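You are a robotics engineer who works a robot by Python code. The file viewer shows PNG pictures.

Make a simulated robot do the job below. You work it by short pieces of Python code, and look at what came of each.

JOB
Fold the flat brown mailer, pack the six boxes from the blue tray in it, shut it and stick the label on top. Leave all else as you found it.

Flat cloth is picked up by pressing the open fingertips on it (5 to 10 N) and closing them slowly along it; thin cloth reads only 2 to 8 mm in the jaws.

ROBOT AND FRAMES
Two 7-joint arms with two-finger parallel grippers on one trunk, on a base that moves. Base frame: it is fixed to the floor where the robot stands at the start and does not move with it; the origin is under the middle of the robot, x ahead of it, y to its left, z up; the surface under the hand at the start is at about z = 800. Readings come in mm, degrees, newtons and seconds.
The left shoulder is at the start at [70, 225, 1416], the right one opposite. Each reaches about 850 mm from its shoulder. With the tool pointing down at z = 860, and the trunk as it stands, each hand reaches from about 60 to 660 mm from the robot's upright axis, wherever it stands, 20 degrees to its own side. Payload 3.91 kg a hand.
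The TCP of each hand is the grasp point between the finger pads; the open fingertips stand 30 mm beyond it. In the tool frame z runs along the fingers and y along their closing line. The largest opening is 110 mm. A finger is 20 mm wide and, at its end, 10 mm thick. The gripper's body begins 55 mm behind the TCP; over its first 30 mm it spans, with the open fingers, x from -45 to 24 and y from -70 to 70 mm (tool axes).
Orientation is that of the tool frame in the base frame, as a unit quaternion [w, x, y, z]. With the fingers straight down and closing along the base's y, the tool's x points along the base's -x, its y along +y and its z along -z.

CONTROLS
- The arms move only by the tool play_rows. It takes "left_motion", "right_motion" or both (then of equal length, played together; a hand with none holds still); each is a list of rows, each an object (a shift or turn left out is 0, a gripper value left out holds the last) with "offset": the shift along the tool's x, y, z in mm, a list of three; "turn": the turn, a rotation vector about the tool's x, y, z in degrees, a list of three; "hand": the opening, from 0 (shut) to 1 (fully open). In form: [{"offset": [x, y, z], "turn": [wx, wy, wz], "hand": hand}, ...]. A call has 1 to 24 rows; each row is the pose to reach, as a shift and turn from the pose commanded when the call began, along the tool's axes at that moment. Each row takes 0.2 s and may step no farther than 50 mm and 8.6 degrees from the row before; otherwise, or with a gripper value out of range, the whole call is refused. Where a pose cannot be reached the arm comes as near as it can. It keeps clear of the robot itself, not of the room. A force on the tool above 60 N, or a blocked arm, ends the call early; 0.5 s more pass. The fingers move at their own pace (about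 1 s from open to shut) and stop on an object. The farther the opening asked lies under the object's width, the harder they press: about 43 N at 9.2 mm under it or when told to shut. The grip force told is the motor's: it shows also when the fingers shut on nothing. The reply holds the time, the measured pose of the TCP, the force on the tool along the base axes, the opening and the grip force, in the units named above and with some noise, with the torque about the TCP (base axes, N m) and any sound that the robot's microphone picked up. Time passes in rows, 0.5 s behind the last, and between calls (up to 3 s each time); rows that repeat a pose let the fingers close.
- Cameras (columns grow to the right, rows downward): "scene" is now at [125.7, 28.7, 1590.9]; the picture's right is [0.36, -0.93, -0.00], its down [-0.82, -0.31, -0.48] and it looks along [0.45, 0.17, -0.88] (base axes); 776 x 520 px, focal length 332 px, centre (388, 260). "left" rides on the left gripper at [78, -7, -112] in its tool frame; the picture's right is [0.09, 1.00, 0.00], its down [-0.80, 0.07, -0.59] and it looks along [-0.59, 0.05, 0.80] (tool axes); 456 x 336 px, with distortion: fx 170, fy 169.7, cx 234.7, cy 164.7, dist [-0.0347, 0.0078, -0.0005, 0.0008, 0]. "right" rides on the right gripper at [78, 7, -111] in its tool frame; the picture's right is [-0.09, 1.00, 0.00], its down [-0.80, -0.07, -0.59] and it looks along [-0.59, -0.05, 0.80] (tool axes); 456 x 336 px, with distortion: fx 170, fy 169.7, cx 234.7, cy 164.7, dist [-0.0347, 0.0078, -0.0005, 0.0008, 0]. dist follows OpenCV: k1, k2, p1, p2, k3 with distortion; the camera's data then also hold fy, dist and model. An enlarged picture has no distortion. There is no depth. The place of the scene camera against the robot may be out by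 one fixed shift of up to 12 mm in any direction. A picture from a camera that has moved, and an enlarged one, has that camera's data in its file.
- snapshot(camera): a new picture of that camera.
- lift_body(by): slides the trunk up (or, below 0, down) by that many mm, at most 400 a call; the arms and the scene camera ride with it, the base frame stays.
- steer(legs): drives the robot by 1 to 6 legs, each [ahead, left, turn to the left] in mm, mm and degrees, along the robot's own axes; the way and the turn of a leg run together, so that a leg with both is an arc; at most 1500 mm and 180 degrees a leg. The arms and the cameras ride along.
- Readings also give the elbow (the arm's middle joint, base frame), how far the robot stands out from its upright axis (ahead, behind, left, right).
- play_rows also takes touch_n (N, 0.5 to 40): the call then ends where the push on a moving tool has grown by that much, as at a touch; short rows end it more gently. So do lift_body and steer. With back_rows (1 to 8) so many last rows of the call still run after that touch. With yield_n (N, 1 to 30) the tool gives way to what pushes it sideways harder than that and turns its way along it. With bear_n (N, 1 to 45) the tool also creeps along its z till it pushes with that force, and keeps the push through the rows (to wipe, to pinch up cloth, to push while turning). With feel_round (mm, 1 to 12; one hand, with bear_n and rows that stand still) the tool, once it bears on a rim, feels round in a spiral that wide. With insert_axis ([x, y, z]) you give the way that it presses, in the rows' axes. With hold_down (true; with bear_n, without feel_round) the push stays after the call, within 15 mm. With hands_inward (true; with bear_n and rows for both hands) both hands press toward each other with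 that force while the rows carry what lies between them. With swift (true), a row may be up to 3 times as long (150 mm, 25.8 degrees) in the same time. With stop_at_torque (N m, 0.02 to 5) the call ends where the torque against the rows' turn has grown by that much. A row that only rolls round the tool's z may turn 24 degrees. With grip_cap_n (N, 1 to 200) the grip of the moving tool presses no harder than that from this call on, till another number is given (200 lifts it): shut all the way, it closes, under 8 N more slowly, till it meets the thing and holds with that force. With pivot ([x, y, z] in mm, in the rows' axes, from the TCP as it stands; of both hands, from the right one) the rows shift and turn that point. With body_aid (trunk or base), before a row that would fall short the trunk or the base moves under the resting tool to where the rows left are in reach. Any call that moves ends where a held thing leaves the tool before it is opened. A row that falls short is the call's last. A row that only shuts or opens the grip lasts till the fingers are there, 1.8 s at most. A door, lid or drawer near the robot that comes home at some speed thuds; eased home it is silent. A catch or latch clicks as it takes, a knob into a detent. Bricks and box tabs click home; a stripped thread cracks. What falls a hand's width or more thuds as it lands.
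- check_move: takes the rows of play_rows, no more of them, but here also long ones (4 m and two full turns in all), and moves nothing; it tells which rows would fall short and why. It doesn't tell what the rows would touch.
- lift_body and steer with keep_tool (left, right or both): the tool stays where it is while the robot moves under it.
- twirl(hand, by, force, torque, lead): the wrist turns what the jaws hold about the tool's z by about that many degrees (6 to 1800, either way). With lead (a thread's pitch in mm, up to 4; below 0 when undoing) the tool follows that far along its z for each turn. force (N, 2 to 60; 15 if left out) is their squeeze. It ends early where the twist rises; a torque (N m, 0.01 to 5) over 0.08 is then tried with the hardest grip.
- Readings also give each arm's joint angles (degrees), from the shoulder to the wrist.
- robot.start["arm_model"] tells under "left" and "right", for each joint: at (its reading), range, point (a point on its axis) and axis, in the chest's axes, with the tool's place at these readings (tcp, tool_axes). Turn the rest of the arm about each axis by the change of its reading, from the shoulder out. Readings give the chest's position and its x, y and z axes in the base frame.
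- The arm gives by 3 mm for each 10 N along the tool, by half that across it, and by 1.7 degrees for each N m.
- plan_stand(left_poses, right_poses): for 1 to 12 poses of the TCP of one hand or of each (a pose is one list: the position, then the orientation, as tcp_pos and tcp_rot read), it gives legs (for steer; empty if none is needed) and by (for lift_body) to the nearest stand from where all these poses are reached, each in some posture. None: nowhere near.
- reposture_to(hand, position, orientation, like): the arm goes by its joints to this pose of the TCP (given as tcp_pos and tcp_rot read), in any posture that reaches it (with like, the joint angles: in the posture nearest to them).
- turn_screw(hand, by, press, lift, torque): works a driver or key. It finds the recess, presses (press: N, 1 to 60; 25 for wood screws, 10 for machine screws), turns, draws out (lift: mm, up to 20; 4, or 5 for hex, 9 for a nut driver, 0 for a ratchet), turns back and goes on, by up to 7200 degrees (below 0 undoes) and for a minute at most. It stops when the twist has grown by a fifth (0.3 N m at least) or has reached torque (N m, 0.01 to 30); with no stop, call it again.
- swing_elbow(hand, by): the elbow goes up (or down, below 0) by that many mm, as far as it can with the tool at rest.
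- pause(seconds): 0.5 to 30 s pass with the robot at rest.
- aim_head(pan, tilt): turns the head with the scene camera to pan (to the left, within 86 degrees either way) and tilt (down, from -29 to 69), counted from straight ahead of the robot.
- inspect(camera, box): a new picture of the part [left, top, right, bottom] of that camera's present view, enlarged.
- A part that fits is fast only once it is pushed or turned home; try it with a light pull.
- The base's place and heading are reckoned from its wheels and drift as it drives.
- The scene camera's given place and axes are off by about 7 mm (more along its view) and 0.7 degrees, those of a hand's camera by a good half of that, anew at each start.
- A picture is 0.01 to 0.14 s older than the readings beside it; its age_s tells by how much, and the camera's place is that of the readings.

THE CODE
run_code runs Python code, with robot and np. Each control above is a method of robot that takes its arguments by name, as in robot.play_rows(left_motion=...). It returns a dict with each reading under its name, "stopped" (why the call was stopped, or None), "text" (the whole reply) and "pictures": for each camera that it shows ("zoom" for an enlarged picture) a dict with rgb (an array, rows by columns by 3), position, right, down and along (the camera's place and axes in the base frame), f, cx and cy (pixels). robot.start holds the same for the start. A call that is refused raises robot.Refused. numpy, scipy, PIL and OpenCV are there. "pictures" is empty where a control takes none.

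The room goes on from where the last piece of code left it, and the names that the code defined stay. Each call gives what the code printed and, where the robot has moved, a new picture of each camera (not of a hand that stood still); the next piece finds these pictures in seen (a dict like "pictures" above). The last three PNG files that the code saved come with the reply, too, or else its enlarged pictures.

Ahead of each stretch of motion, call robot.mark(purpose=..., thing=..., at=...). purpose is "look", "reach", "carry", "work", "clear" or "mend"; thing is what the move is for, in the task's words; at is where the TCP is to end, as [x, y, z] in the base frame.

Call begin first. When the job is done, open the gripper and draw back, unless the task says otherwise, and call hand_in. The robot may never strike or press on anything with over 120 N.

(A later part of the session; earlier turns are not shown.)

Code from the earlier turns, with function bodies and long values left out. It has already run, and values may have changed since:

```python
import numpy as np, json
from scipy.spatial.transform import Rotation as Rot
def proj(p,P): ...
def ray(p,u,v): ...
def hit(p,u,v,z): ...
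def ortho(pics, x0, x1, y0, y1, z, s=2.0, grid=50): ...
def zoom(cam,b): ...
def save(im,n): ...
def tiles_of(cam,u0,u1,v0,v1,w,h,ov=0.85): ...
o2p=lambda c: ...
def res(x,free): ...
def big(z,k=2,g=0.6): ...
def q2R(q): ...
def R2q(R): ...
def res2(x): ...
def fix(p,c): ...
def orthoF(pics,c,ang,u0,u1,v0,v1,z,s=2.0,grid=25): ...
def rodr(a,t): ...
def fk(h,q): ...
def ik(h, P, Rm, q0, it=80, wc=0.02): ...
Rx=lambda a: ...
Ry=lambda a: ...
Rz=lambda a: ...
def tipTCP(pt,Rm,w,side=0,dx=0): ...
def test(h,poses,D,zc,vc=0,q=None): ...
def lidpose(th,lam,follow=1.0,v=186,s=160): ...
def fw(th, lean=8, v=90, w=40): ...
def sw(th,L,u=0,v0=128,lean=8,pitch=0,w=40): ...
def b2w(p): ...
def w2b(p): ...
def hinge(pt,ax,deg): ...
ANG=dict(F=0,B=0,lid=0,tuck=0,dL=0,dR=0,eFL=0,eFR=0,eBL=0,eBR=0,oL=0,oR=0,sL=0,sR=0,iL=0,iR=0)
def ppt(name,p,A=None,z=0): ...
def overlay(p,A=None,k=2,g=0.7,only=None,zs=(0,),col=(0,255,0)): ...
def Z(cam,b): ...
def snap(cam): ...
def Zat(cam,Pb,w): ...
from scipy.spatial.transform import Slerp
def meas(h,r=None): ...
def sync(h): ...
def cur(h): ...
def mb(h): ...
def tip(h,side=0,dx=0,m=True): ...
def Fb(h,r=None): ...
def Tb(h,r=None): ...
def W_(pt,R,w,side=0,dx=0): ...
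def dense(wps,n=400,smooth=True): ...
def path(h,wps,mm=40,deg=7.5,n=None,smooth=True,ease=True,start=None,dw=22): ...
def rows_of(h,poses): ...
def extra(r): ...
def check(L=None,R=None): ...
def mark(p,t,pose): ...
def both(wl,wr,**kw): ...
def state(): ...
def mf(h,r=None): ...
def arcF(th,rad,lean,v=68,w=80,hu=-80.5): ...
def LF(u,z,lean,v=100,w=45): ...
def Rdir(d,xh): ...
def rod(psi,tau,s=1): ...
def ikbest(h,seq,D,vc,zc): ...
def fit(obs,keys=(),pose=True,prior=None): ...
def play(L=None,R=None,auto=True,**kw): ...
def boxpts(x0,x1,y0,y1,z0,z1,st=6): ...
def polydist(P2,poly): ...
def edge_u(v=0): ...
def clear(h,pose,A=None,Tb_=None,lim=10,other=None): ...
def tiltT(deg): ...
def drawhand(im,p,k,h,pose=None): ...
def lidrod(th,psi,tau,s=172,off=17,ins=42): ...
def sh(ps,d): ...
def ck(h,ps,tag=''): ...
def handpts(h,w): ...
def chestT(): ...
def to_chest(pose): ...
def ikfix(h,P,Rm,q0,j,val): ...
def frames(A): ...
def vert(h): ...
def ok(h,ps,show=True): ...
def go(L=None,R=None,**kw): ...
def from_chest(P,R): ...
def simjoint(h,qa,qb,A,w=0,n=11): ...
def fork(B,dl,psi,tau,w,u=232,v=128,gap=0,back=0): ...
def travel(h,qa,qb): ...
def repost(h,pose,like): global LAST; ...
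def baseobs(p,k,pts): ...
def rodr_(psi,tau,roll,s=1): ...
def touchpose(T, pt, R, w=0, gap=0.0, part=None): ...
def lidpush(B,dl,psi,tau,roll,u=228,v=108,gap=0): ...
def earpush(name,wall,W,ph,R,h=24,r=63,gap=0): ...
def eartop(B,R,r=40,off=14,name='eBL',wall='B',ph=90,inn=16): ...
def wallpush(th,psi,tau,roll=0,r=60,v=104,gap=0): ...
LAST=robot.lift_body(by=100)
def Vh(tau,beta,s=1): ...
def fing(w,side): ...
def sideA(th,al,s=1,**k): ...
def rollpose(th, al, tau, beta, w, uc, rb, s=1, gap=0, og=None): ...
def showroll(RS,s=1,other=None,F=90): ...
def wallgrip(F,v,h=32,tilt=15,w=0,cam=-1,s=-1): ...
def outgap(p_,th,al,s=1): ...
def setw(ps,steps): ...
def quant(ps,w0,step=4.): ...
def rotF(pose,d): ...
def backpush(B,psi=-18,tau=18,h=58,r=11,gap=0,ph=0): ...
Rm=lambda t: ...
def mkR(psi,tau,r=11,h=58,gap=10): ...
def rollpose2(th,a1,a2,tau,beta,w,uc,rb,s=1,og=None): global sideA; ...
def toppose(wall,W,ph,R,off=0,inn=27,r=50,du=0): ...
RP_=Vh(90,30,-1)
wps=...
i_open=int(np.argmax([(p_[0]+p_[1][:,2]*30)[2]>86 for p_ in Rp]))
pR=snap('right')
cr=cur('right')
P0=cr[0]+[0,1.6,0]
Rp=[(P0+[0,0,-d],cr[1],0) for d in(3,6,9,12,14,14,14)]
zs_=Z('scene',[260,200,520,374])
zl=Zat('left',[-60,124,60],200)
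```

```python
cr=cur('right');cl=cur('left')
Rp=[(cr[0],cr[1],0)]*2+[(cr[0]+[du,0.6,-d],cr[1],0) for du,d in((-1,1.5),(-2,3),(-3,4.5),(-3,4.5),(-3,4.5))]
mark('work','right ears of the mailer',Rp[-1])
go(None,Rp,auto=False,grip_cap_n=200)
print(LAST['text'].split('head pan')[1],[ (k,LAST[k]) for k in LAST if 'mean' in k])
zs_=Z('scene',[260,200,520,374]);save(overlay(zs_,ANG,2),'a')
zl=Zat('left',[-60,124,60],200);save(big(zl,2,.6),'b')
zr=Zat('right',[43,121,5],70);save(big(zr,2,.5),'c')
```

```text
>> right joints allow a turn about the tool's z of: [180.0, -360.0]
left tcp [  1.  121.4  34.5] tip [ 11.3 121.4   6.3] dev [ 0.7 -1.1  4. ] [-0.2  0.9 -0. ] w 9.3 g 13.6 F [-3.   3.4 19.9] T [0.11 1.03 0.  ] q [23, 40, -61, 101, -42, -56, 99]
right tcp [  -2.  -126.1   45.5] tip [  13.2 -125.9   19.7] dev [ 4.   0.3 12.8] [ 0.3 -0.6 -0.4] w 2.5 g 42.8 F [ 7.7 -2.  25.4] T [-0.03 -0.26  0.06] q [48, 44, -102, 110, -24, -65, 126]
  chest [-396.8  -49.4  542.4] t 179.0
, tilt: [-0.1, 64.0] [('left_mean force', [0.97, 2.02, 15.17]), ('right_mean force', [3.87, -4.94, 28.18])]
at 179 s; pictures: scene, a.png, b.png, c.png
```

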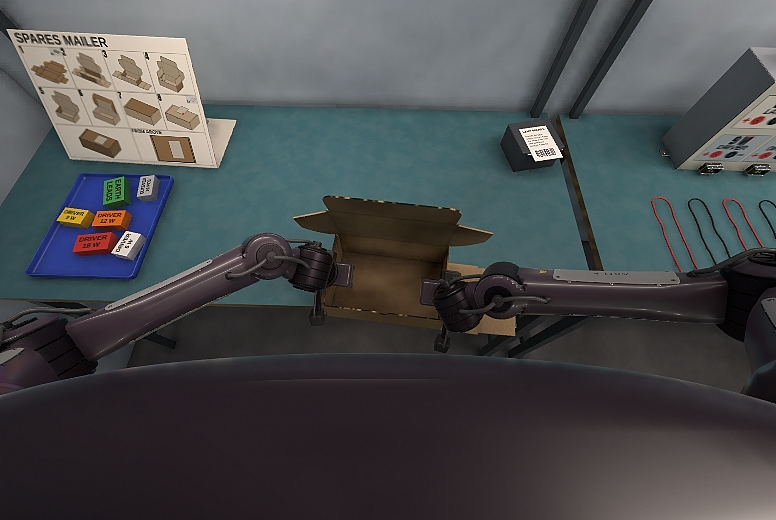

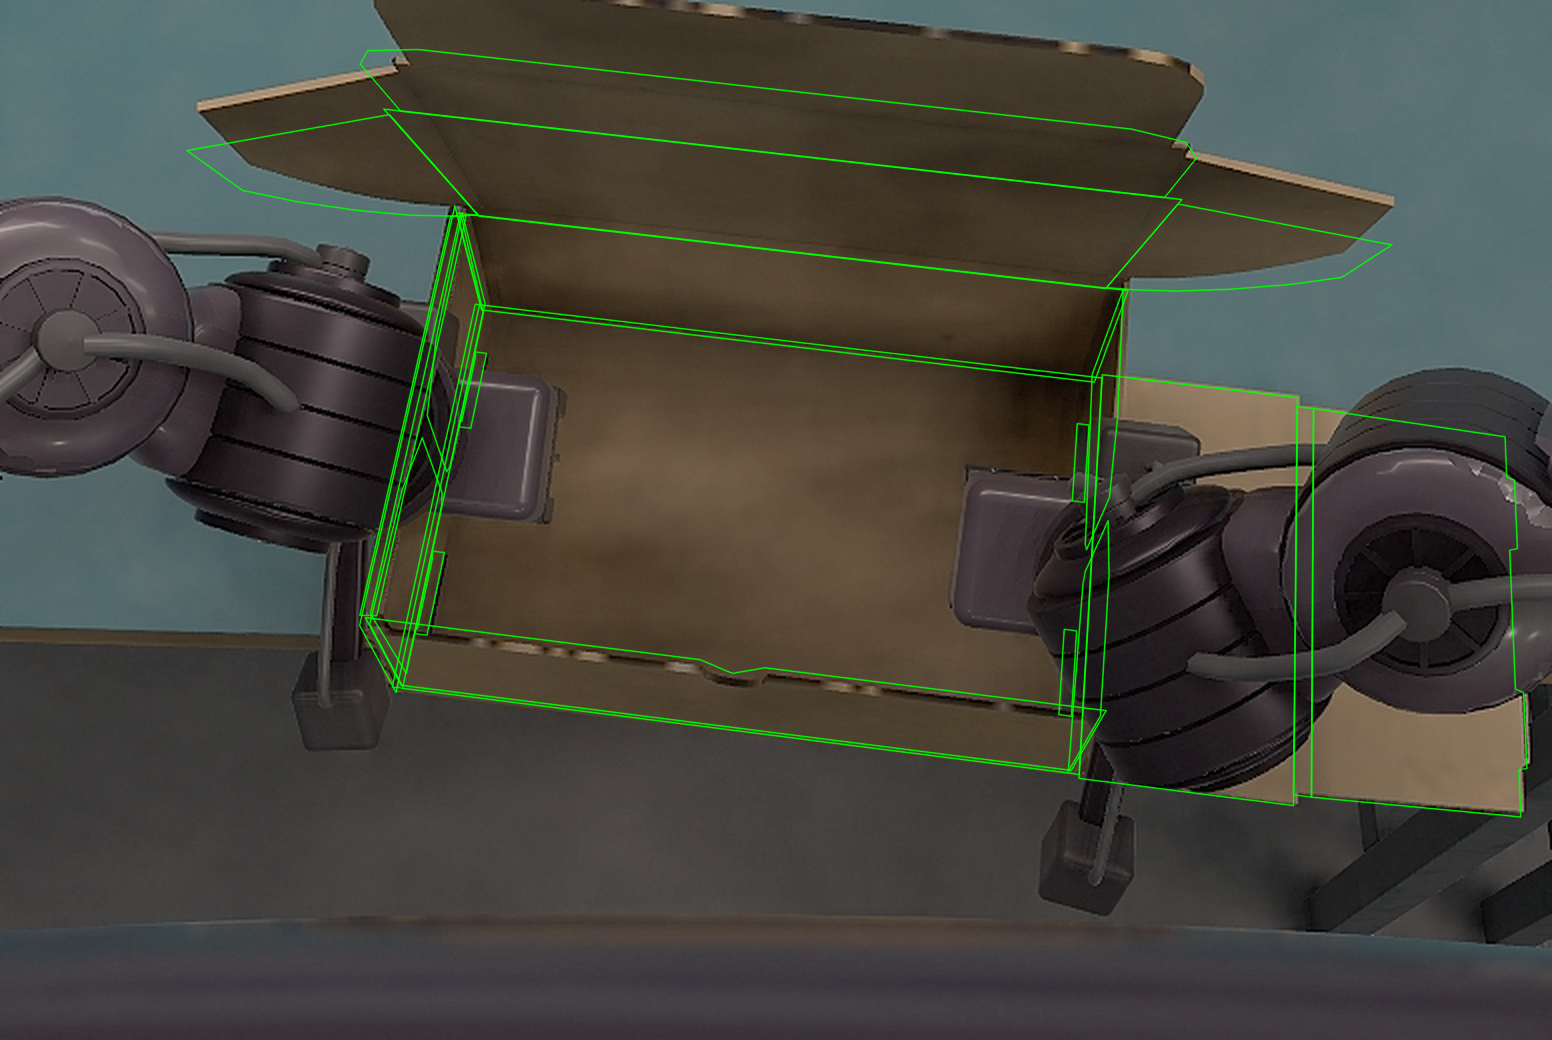

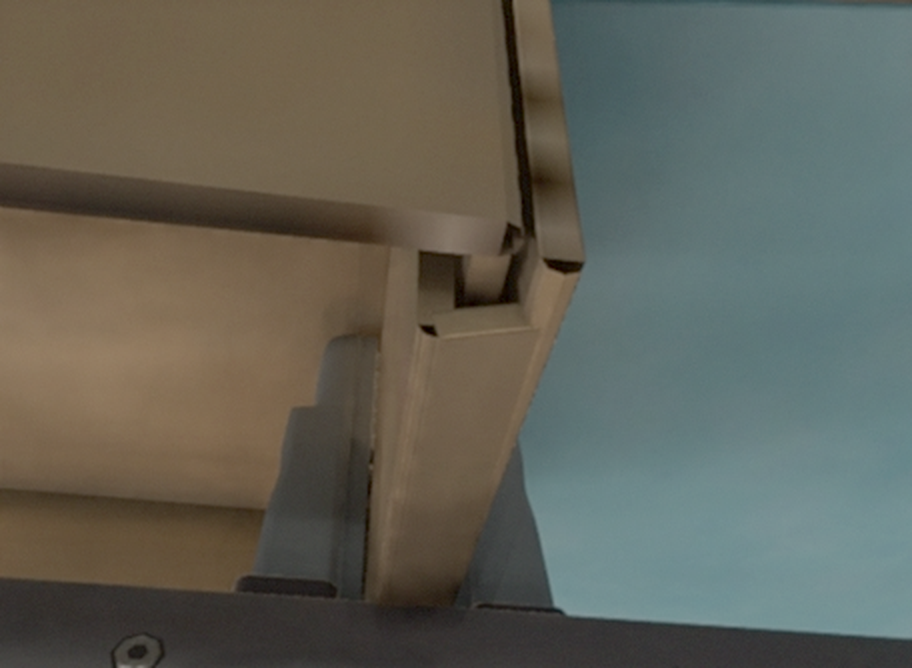

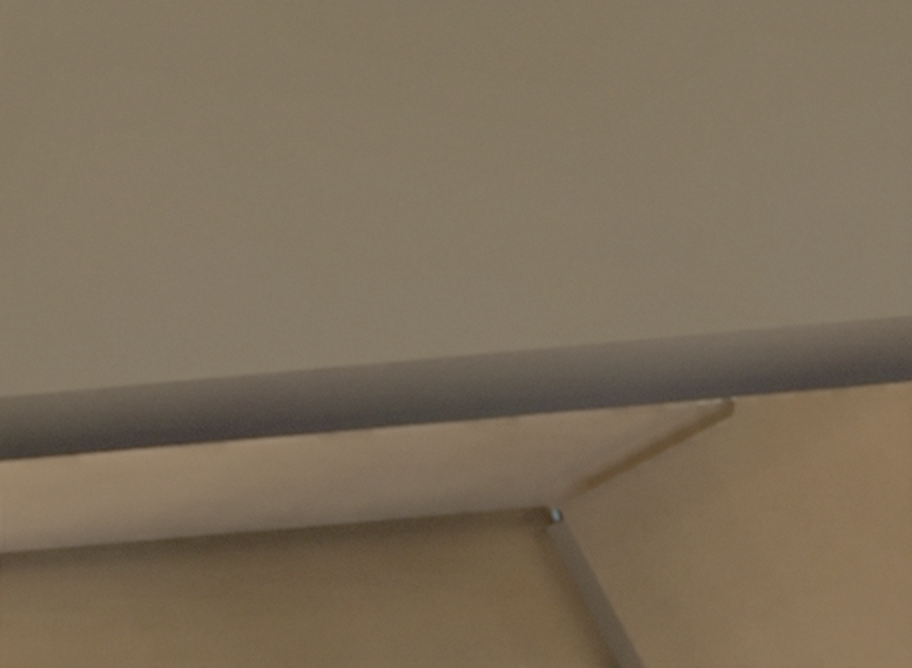

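```python
cl=cur('left')
Lp=[(cl[0]+[0,0,-d],cl[1],0) for d in(2,4,6,6,6)]
mark('work','left inner wall of the mailer',Lp[-1])
go(Lp,None,auto=False,grip_cap_n=8)
print(LAST['text'].split('head pan')[1],[ (k,LAST[k]) for k in LAST if 'mean' in k])
zs2=Zat('scene',[-40,120,10],45);save(big(zs2,2,.5),'a')
zl=Zat('left',[-60,124,60],200);save(big(zl,2,.6),'b')
zr=Zat('right',[43,121,5],70);save(big(zr,2,.5),'c')
```

```text
>> left joints allow a turn about the tool's z of: [330.0, -190.0] | heard: click, click
left tcp [  0.6 122.2  33.5] tip [ 10.9 122.3   5.3] dev [ 0.4 -0.3  9. ] [-0.1  0.9  0. ] w 9.3 g 9.7 F [-2.3  2.9 27.4] T [ 0.12  1.01 -0.03] q [23, 40, -61, 100, -42, -56, 98]
right tcp [  -1.  -128.    43.4] tip [  14.3 -127.8   17.6] dev [ 5.  -1.6 10.7] [ 0.4 -0.8 -0.4] w 2.5 g 42.7 F [ 8.6 -2.2 23.6] T [-0.01 -0.39  0.08] q [48, 44, -102, 109, -23, -65, 126]
  chest [-397.7  -49.4  543.1] t 180.2
, tilt: [-0.1, 64.0]
heard: click, click [('left_mean force', [-0.91, 3.2, 27.12]), ('right_mean force', [6.19, -5.96, 26.06])]
at 180 s; pictures: scene, a.png, b.png, c.png
```

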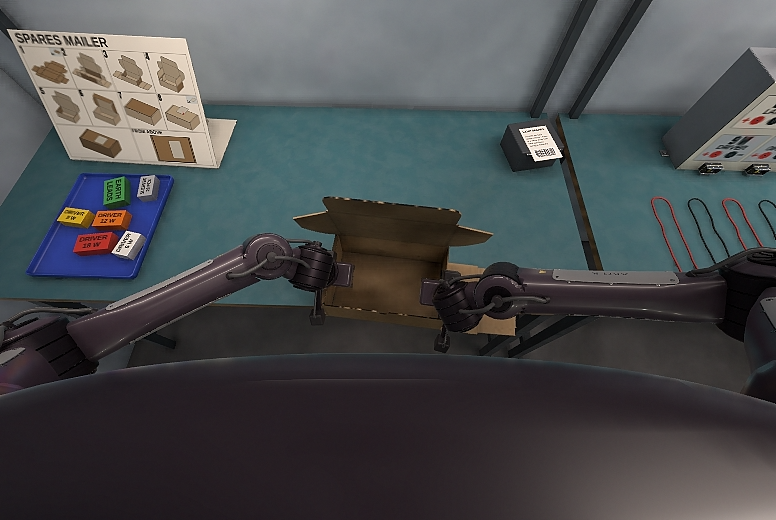

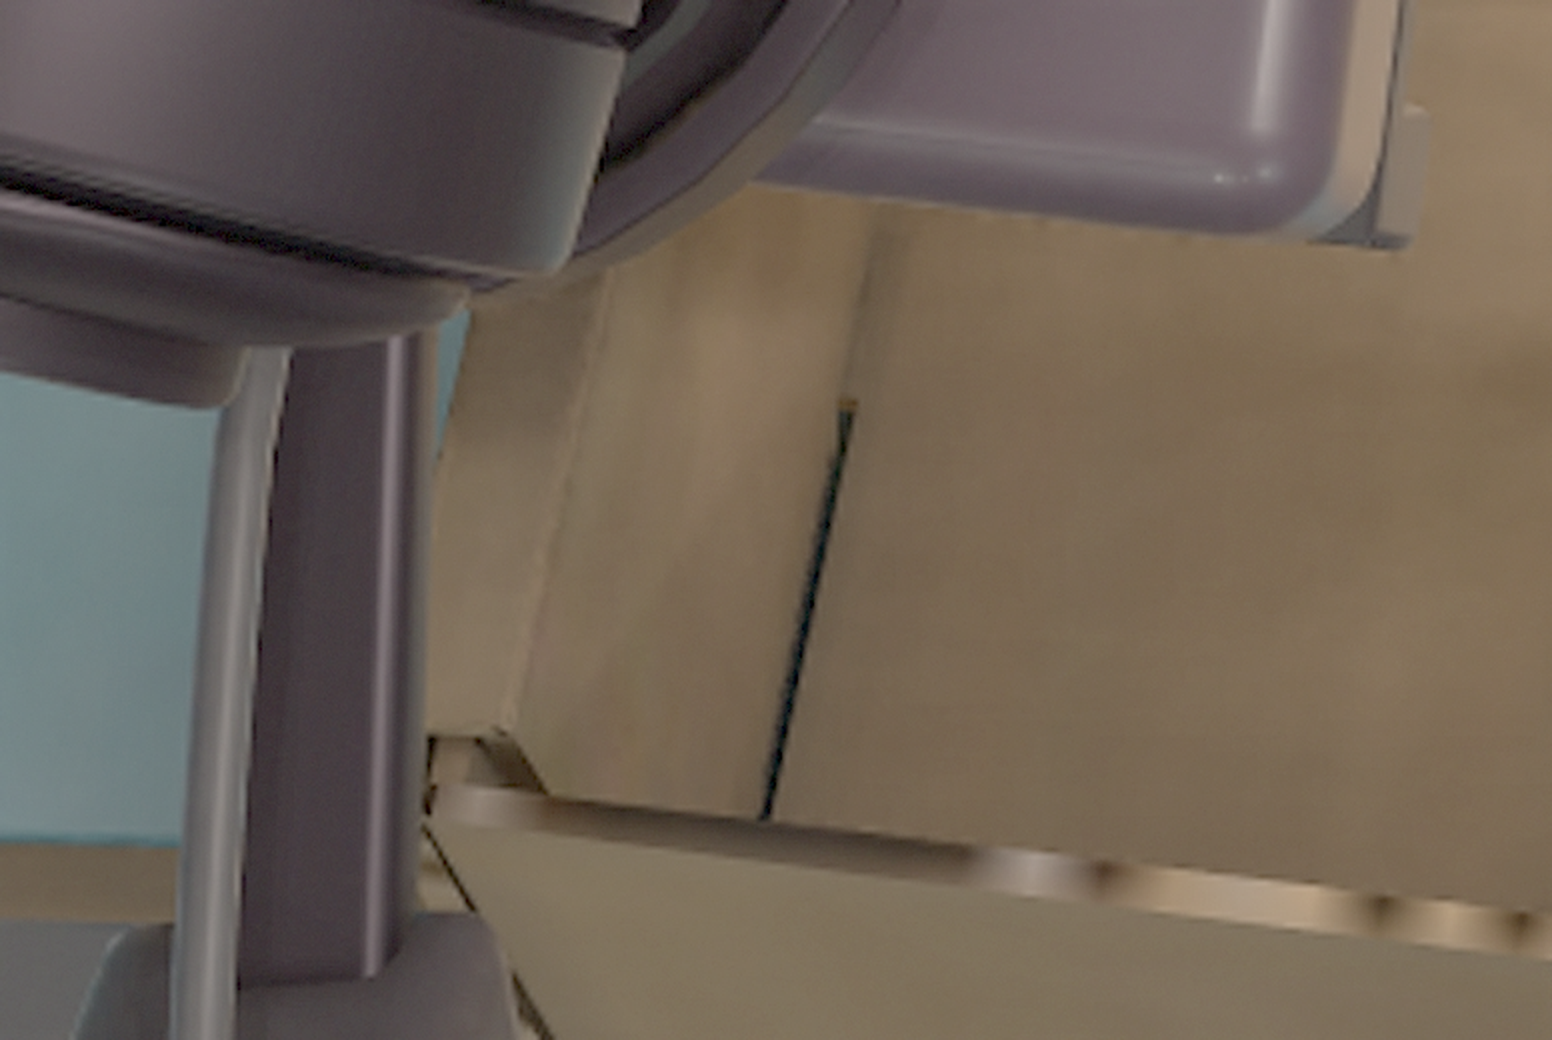

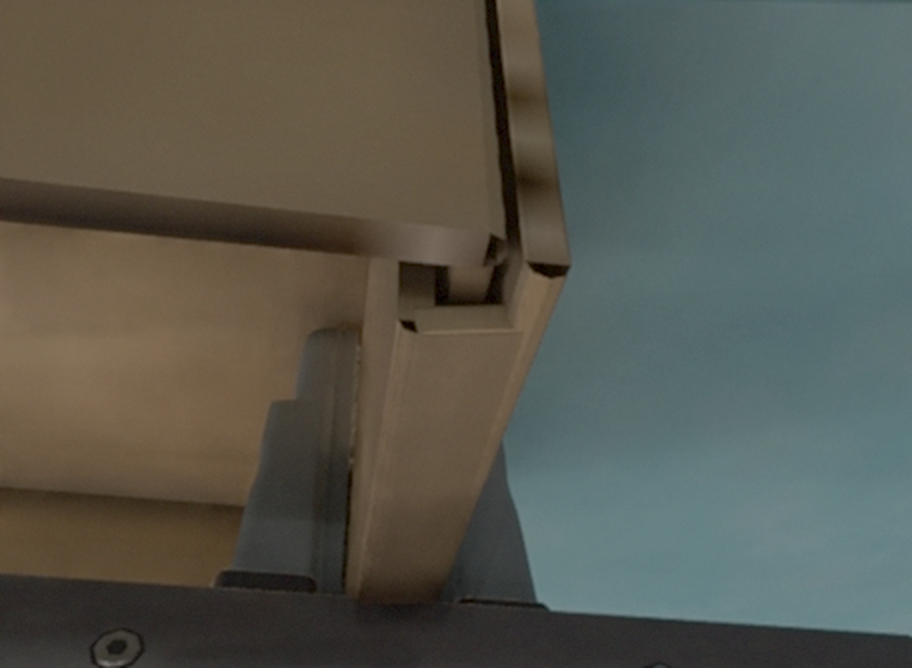

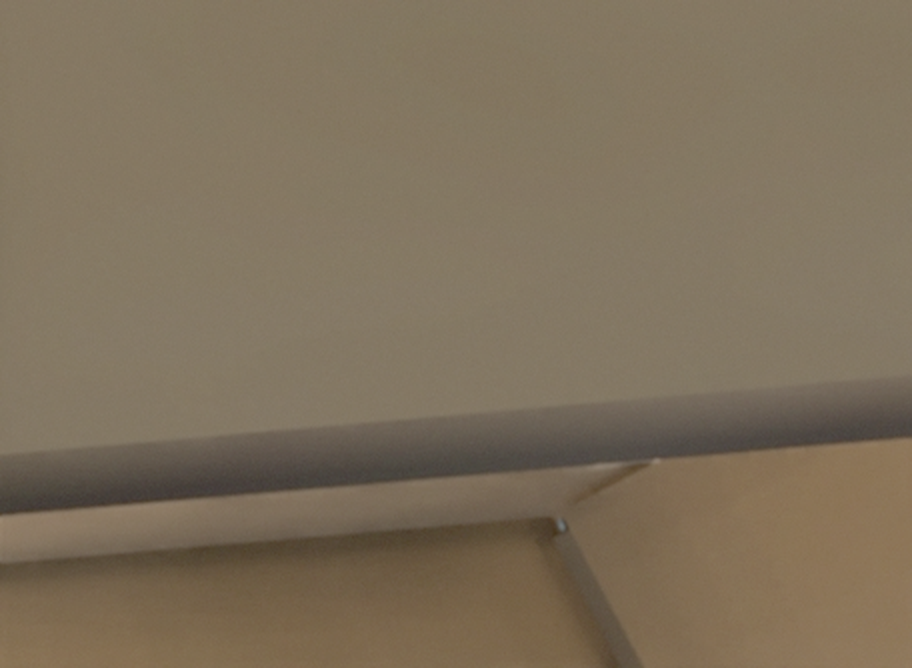

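```python
ANG.update(F=88,B=86.7,oL=90,sL=84,iL=96,eFR=82,eBR=85.5,lid=18.5,dL=10)
m=mb('right');unl=(m[0]+[-0.5,0,0.5],cur('right')[1],0)
RSr=[(0,0,5,45,0,-58,44),(15,0,5,45,0,-58,45),(35,0,6,42,0,-54,47),(55,0,8,36,30,-44,50),(75,0,9,30,60,-30,52),(88,0,8,26,76,-20,52)]
wsr=[rollpose(*a,s=-1) for a in RSr]
Rm=lambda t:Slerp([0,1],Rot.from_matrix([unl[1],Vh(5,45,-1)]))(t).as_matrix()
und=sh([wsr[0]],(0,0,-10))[0];ut=und[0]+und[1][:,2]*30
wps=[W_((-24,-131,84),unl[1],30),W_((-52,-165,98),Rm(.3),30),W_((-95,-232,62),Rm(.72),0),W_((-116,-272,2),Rm(.97),0),W_((-96,-272,-24),Rm(1),0),und]
Ra=[unl,(unl[0],unl[1],30)]+setw(path('right',wps,mm=38,deg=8,start=(unl[0],unl[1],30),dw=500),{0:30,6:0})
print(len(Ra),ok('right',Ra),ut.round())
for p_ in Ra:print((p_[0]+p_[1][:,2]*30).round(0),p_[2],[x for x in clear('right',p_,ANG,lim=10).split() if 'table' not in x])
RS2r=[(91,20,14,25,76,-14,54),(91,45,31.5,23,76,-8,56),(91,70,47.5,21,76,-4,58),(91,90,60,21,76,-2,58)]
rest=wsr+[rollpose(*a,s=-1) for a in RS2r]+[rollpose2(*a,s=-1,og=0.5) for a in[(90,70,42,74,21,70,-2,57),(90,72,62,85,21,56,0,56),(90,74,76,90,21,40,2,55)]]+[W_((11,-125.2,6),Vh(90,21,-1),10)]
print(ok('right',Ra[::3]+path('right',rest,start=und,mm=60,deg=14)))
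print([round(edge_u(v),1) for v in(-128,-256,-290)])
```

```text
18 True [ -58. -258.  -24.]
[  13. -128.   18.] 0 ['f+/eBR:1', 'f+/eFR:4', 'f-/eBR:-1', 'f-/eFR:-1', 'body/eFR:5']
[  13. -128.   18.] 30 ['f-/eBR:10', 'f-/eFR:5', 'body/eFR:5']
[   6. -128.   34.] 30 ['f-/eBR:10', 'f-/eFR:5']
[ -11. -129.   67.] 30 ['f-/eFR:7']
[ -28. -132.   86.] 30 []
[ -37. -140.   92.] 30 []
[ -45. -153.   96.] 30 []
[ -53. -166.   98.] 30 []
[ -62. -180.   96.] 0 []
[ -72. -195.   90.] 0 []
[ -81. -209.   80.] 0 []
[ -90. -223.   69.] 0 []
[ -98. -238.   57.] 0 []
[-108. -257.   37.] 0 []
[-115. -270.   13.] 0 []
[-107. -272.  -16.] 0 []
[ -75. -266.  -24.] 0 ['f+/iR:6']
[ -58. -258.  -24.] 0 ['f+/iR:4']
True
[np.float64(-34.4), np.float64(-21.2), np.float64(-17.7)]
at 180 s; pictures: scene
```

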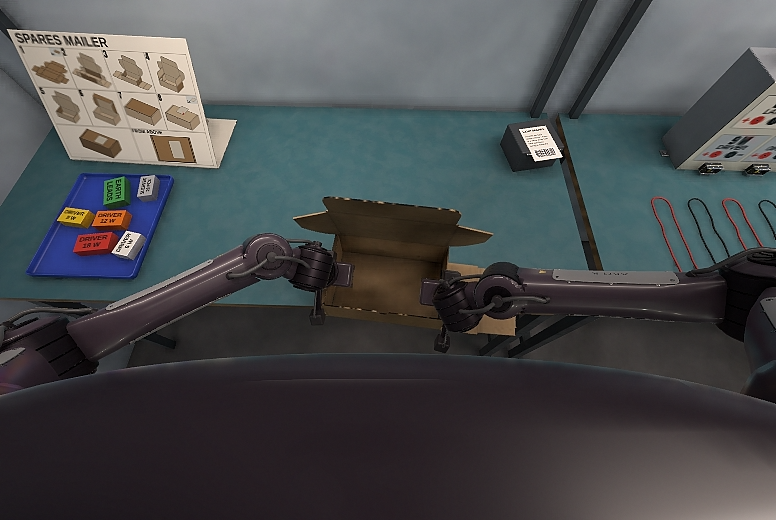

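```python
und=sh([wsr[0]],(0,0,-12))[0]
wps=[W_((-24,-131,84),unl[1],30),W_((-52,-165,98),Rm(.3),30),W_((-95,-232,62),Rm(.72),0),W_((-118,-272,0),Rm(.97),0),W_((-98,-272,-26),Rm(1),0),und]
Ra=[unl,(unl[0],unl[1],30)]+setw(path('right',wps,mm=38,deg=8,start=(unl[0],unl[1],30),dw=500),{0:30,6:0})
cl=cur('left')
mark('reach','right side flap of the mailer',Ra[-1])
go([(cl[0],cl[1],0)]*len(Ra),Ra,auto=False,grip_cap_n=30);sync('right')
print(LAST['text'].split('head pan')[1])
zs_=Z('scene',[260,200,520,374]);save(overlay(zs_,ANG,2),'a')
pR=snap('right');save(overlay(pR,ANG,3),'c')
zl=Zat('left',[-60,124,60],200);save(big(zl,2,.6),'b')
```

```text
>> left joints allow a turn about the tool's z of: [330.0, -190.0] | right joints allow a turn about the tool's z of: [130.0, -340.0]
left tcp [  0.5 121.   31.8] tip [ 10.6 121.1   3.6] dev [ 0.2 -1.4  7.3] [-0.   1.2 -0.1] w 9.2 g 24.6 F [-2.2  3.5 28.4] T [ 0.06  1.75 -0.01] q [23, 40, -61, 100, -42, -56, 98]
right tcp [ -83.2 -277.7  -20.3] tip [ -61.9 -256.7  -22.2] dev [-4.   1.8  3.4] [-0.  -0.  -0.4] w 0.1 g 17.2 F [-0.2 -0.1  0. ] T [-0.04 -0.01 -0.05] q [-6, 38, -75, 47, 72, 47, 159]
  chest [-398.2  -50.9  543. ] t 184.9
, tilt: [-0.1, 64.0]
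at 185 s; pictures: scene, right, a.png, c.png, b.png
```

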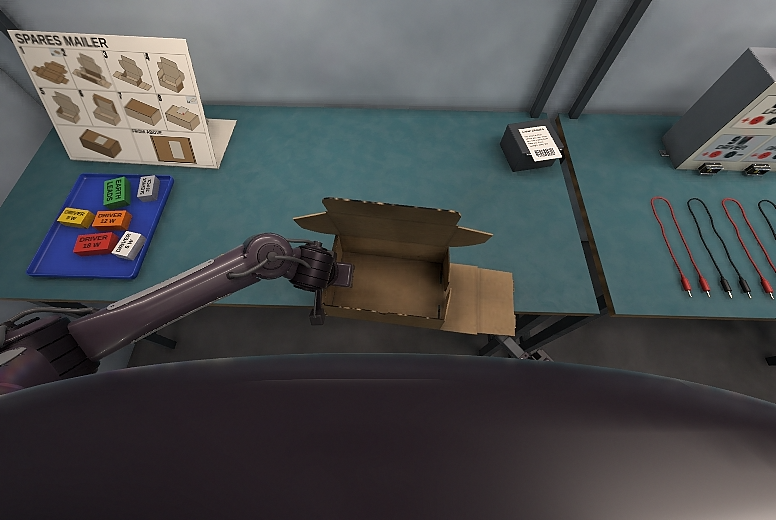

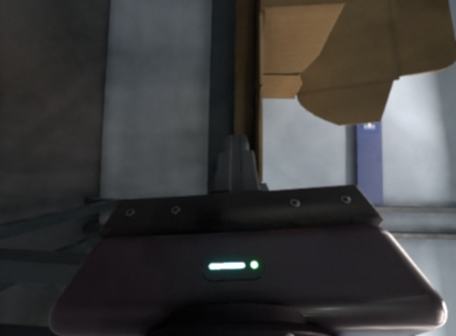

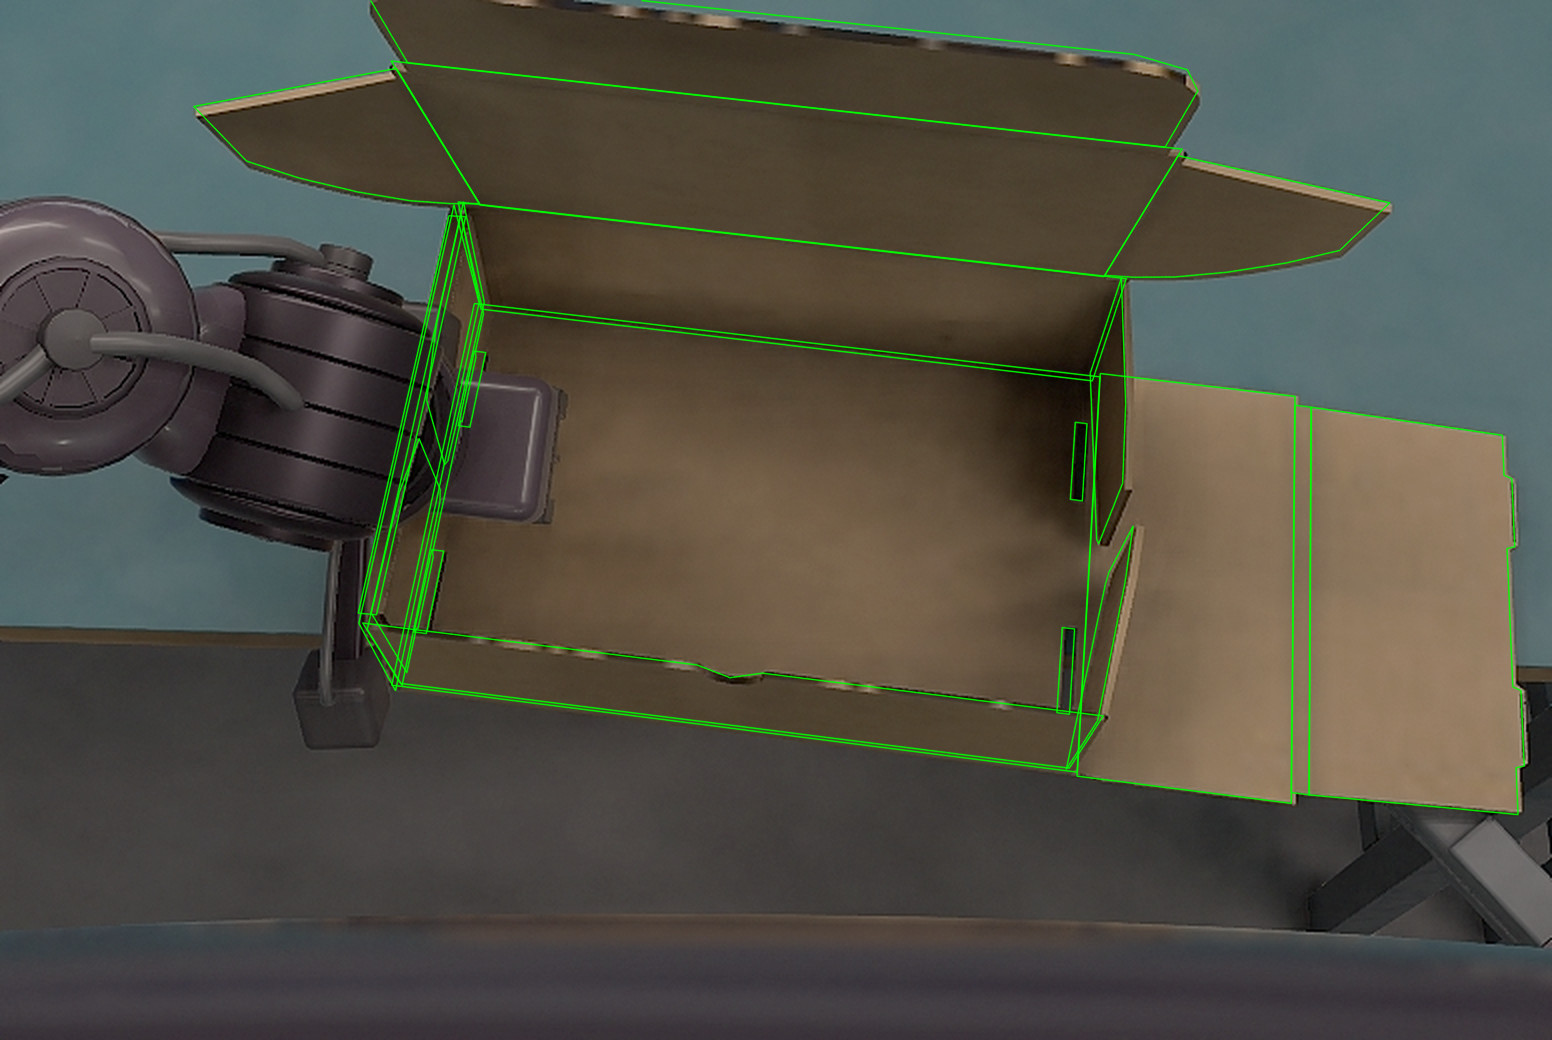

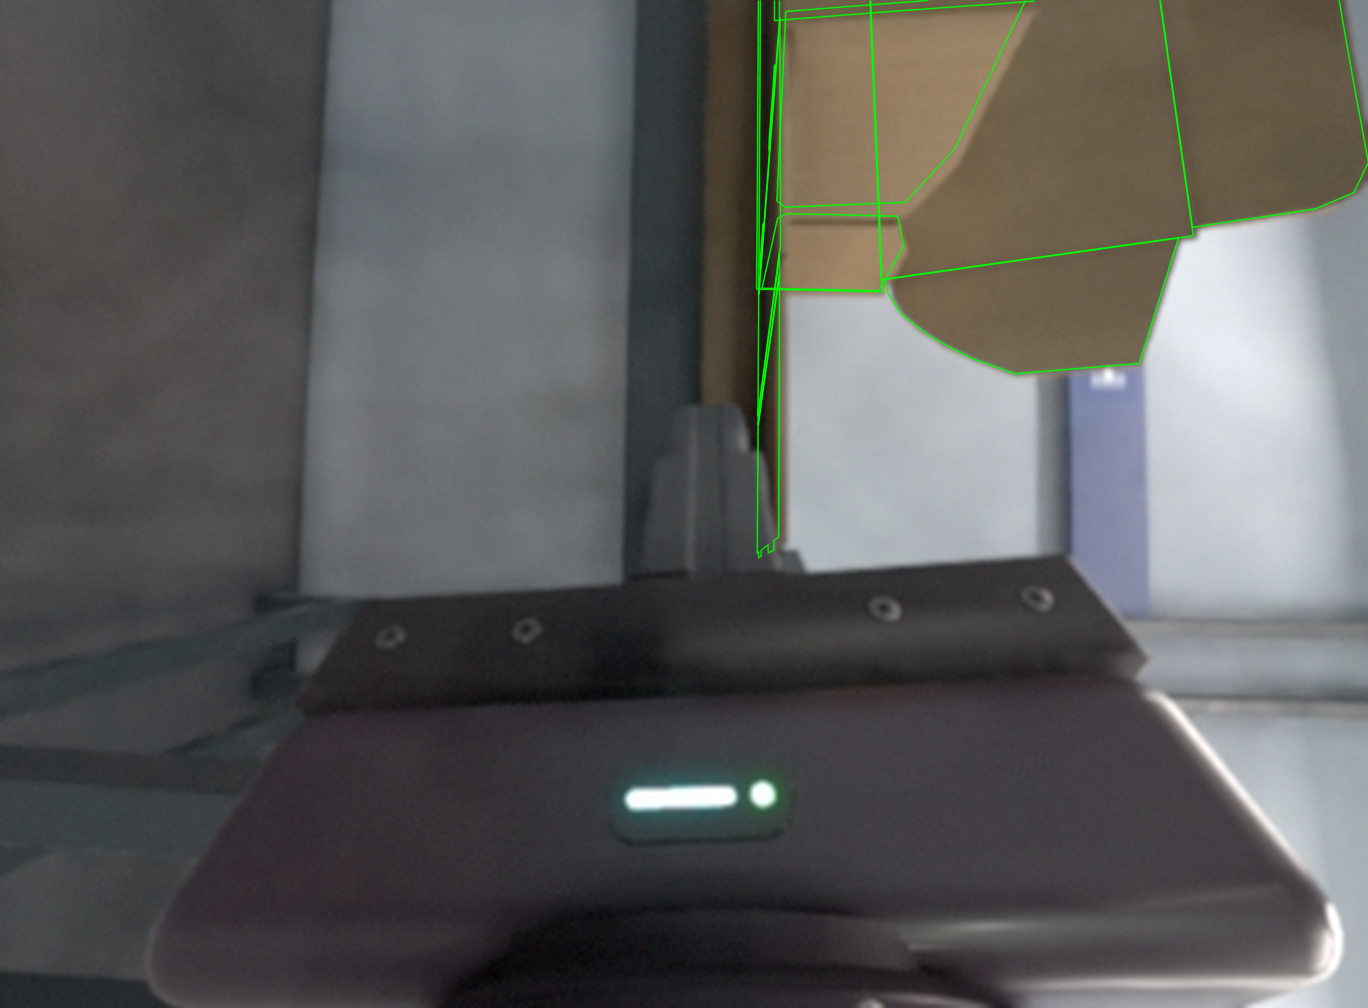

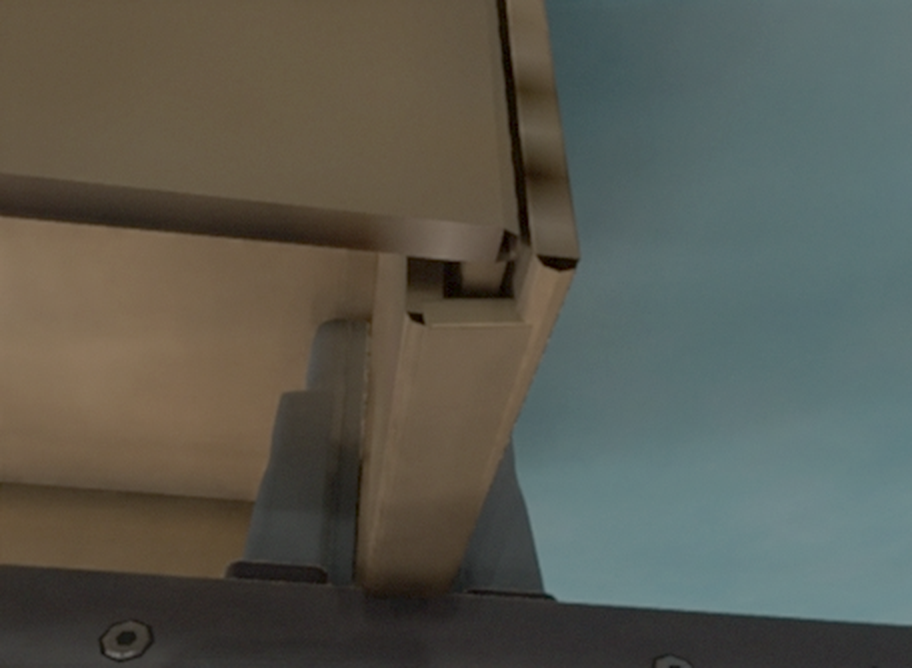

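```python
ob=baseobs(zs_,2,[((1139,526),'eFR',(-142,-202.7,-1.5)),((1129,490),'eBR',(142,-202.7,-1.5)),((732,681),'F',(-149,0,-1.5)),((1102,717),'F',(-160,-125.7,-1.5)),((1107,277),'lid',(160,-117.5,0))])
fit(ob,('eFR','eBR','F','B'),pose=False)
EF3=[(80,6,28,30,3),(100,-2,31,28,0),(125,-8,34,27,0),(148,-12,36,26,0),(171,-15,38,26,0)]
es=[earpush('eFR','F',88,ph,rodr_(ps,ta,0,-1),h=h,gap=g) for ph,ps,ta,h,g in EF3]
wps=[W_((-100,-268,-22),Vh(6,44,-1),0),W_((-112,-262,14),Vh(11,38,-1),0),W_((-80,-225,42),rodr_(24,20,0,-1),0),W_((-34,-175,36),rodr_(11,26,0,-1),0)]
Rp=path('right',wps+es,mm=30,deg=7)
for p_ in Rp:print((p_[0]+p_[1][:,2]*30).round(0),[x for x in clear('right',p_,ANG,lim=10).split() if 'table' not in x])
print(clear('right',es[-1],dict(ANG,eFR=171),lim=10),len(Rp),ok('right',Rp))
```

```text
shift [0. 0. 0.] {'eFR': np.float64(81.4), 'eBR': np.float64(84.7), 'F': np.float64(88.7), 'B': np.float64(87.7)} res [-0.1, 0.3, 0.0, -0.8, -0.8, -0.4, 0.4, 0.2, -1.2, 1.0]
[ -76. -261.  -22.] ['f+/iR:4']
[-102. -268.  -21.] []
[-111. -264.    6.] []
[-109. -256.   24.] []
[ -96. -241.   37.] []
[ -80. -225.   42.] []
[ -60. -206.   40.] []
[ -41. -186.   37.] []
[ -28. -162.   33.] []
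[ -20. -138.   30.] ['f+/eFR:-1', 'f-/eFR:1']
[ -20. -119.   28.] ['f+/eFR:-1', 'f-/eFR:-1']
[-27. -94.  27.] ['f+/eFR:-1', 'f-/eFR:-1']
[-47. -72.  26.] ['f+/eFR:-1', 'f-/eFR:-1', 'body/eBR:4', 'body/eFR:5']
[-60. -65.  25.] ['f+/F:10', 'f+/eFR:-0', 'f-/eFR:-1', 'body/eBR:2', 'body/eFR:-1']
f+/F:10 f+/eFR:-0 f-/eFR:2 body/eBR:2 14 True
at 185 s; pictures: scene
```

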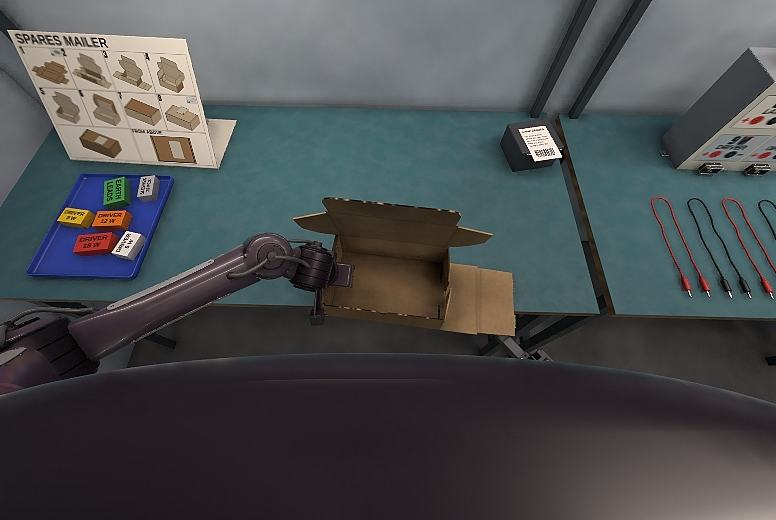

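```python
Rp=path('right',wps+es[:1],mm=32,deg=7,ease=False)
Rp=Rp+path('right',es[1:],mm=18,deg=7,start=Rp[-1])
mark('mend','right front ear of the mailer',Rp[-1])
go(None,Rp,auto=False)
zs_=Z('scene',[260,200,520,374]);save(overlay(zs_,dict(ANG,eFR=171),2),'a')
pR=snap('right');save(overlay(pR,dict(ANG,eFR=171),3),'c')
```

```text
>> right joints allow a turn about the tool's z of: [70.0, -310.0]
left tcp [  0.5 121.   31.5] tip [ 10.6 121.    3.3] dev [ 0.2 -1.5  7. ] [-0.   1.3 -0.3] w 9.2 g 24.1 F [-2.5  1.3 22.8] T [ 0.04 -0.15 -0.2 ] q [23, 40, -61, 100, -42, -56, 98]
right tcp [-50.1 -92.1  41. ] tip [-56.3 -69.2  22.6] dev [ 3.6 -3.8 -2.7] [ 0.2  0.1 -0.1] w 0.1 g 17.2 F [-0.2  0.  -0.2] T [0.02 0.01 0.  ] q [49, 51, -100, 93, -25, 21, 114]
  chest [-396.6  -48.2  542.4] t 188.5
at 189 s; pictures: scene, right, a.png, c.png
```

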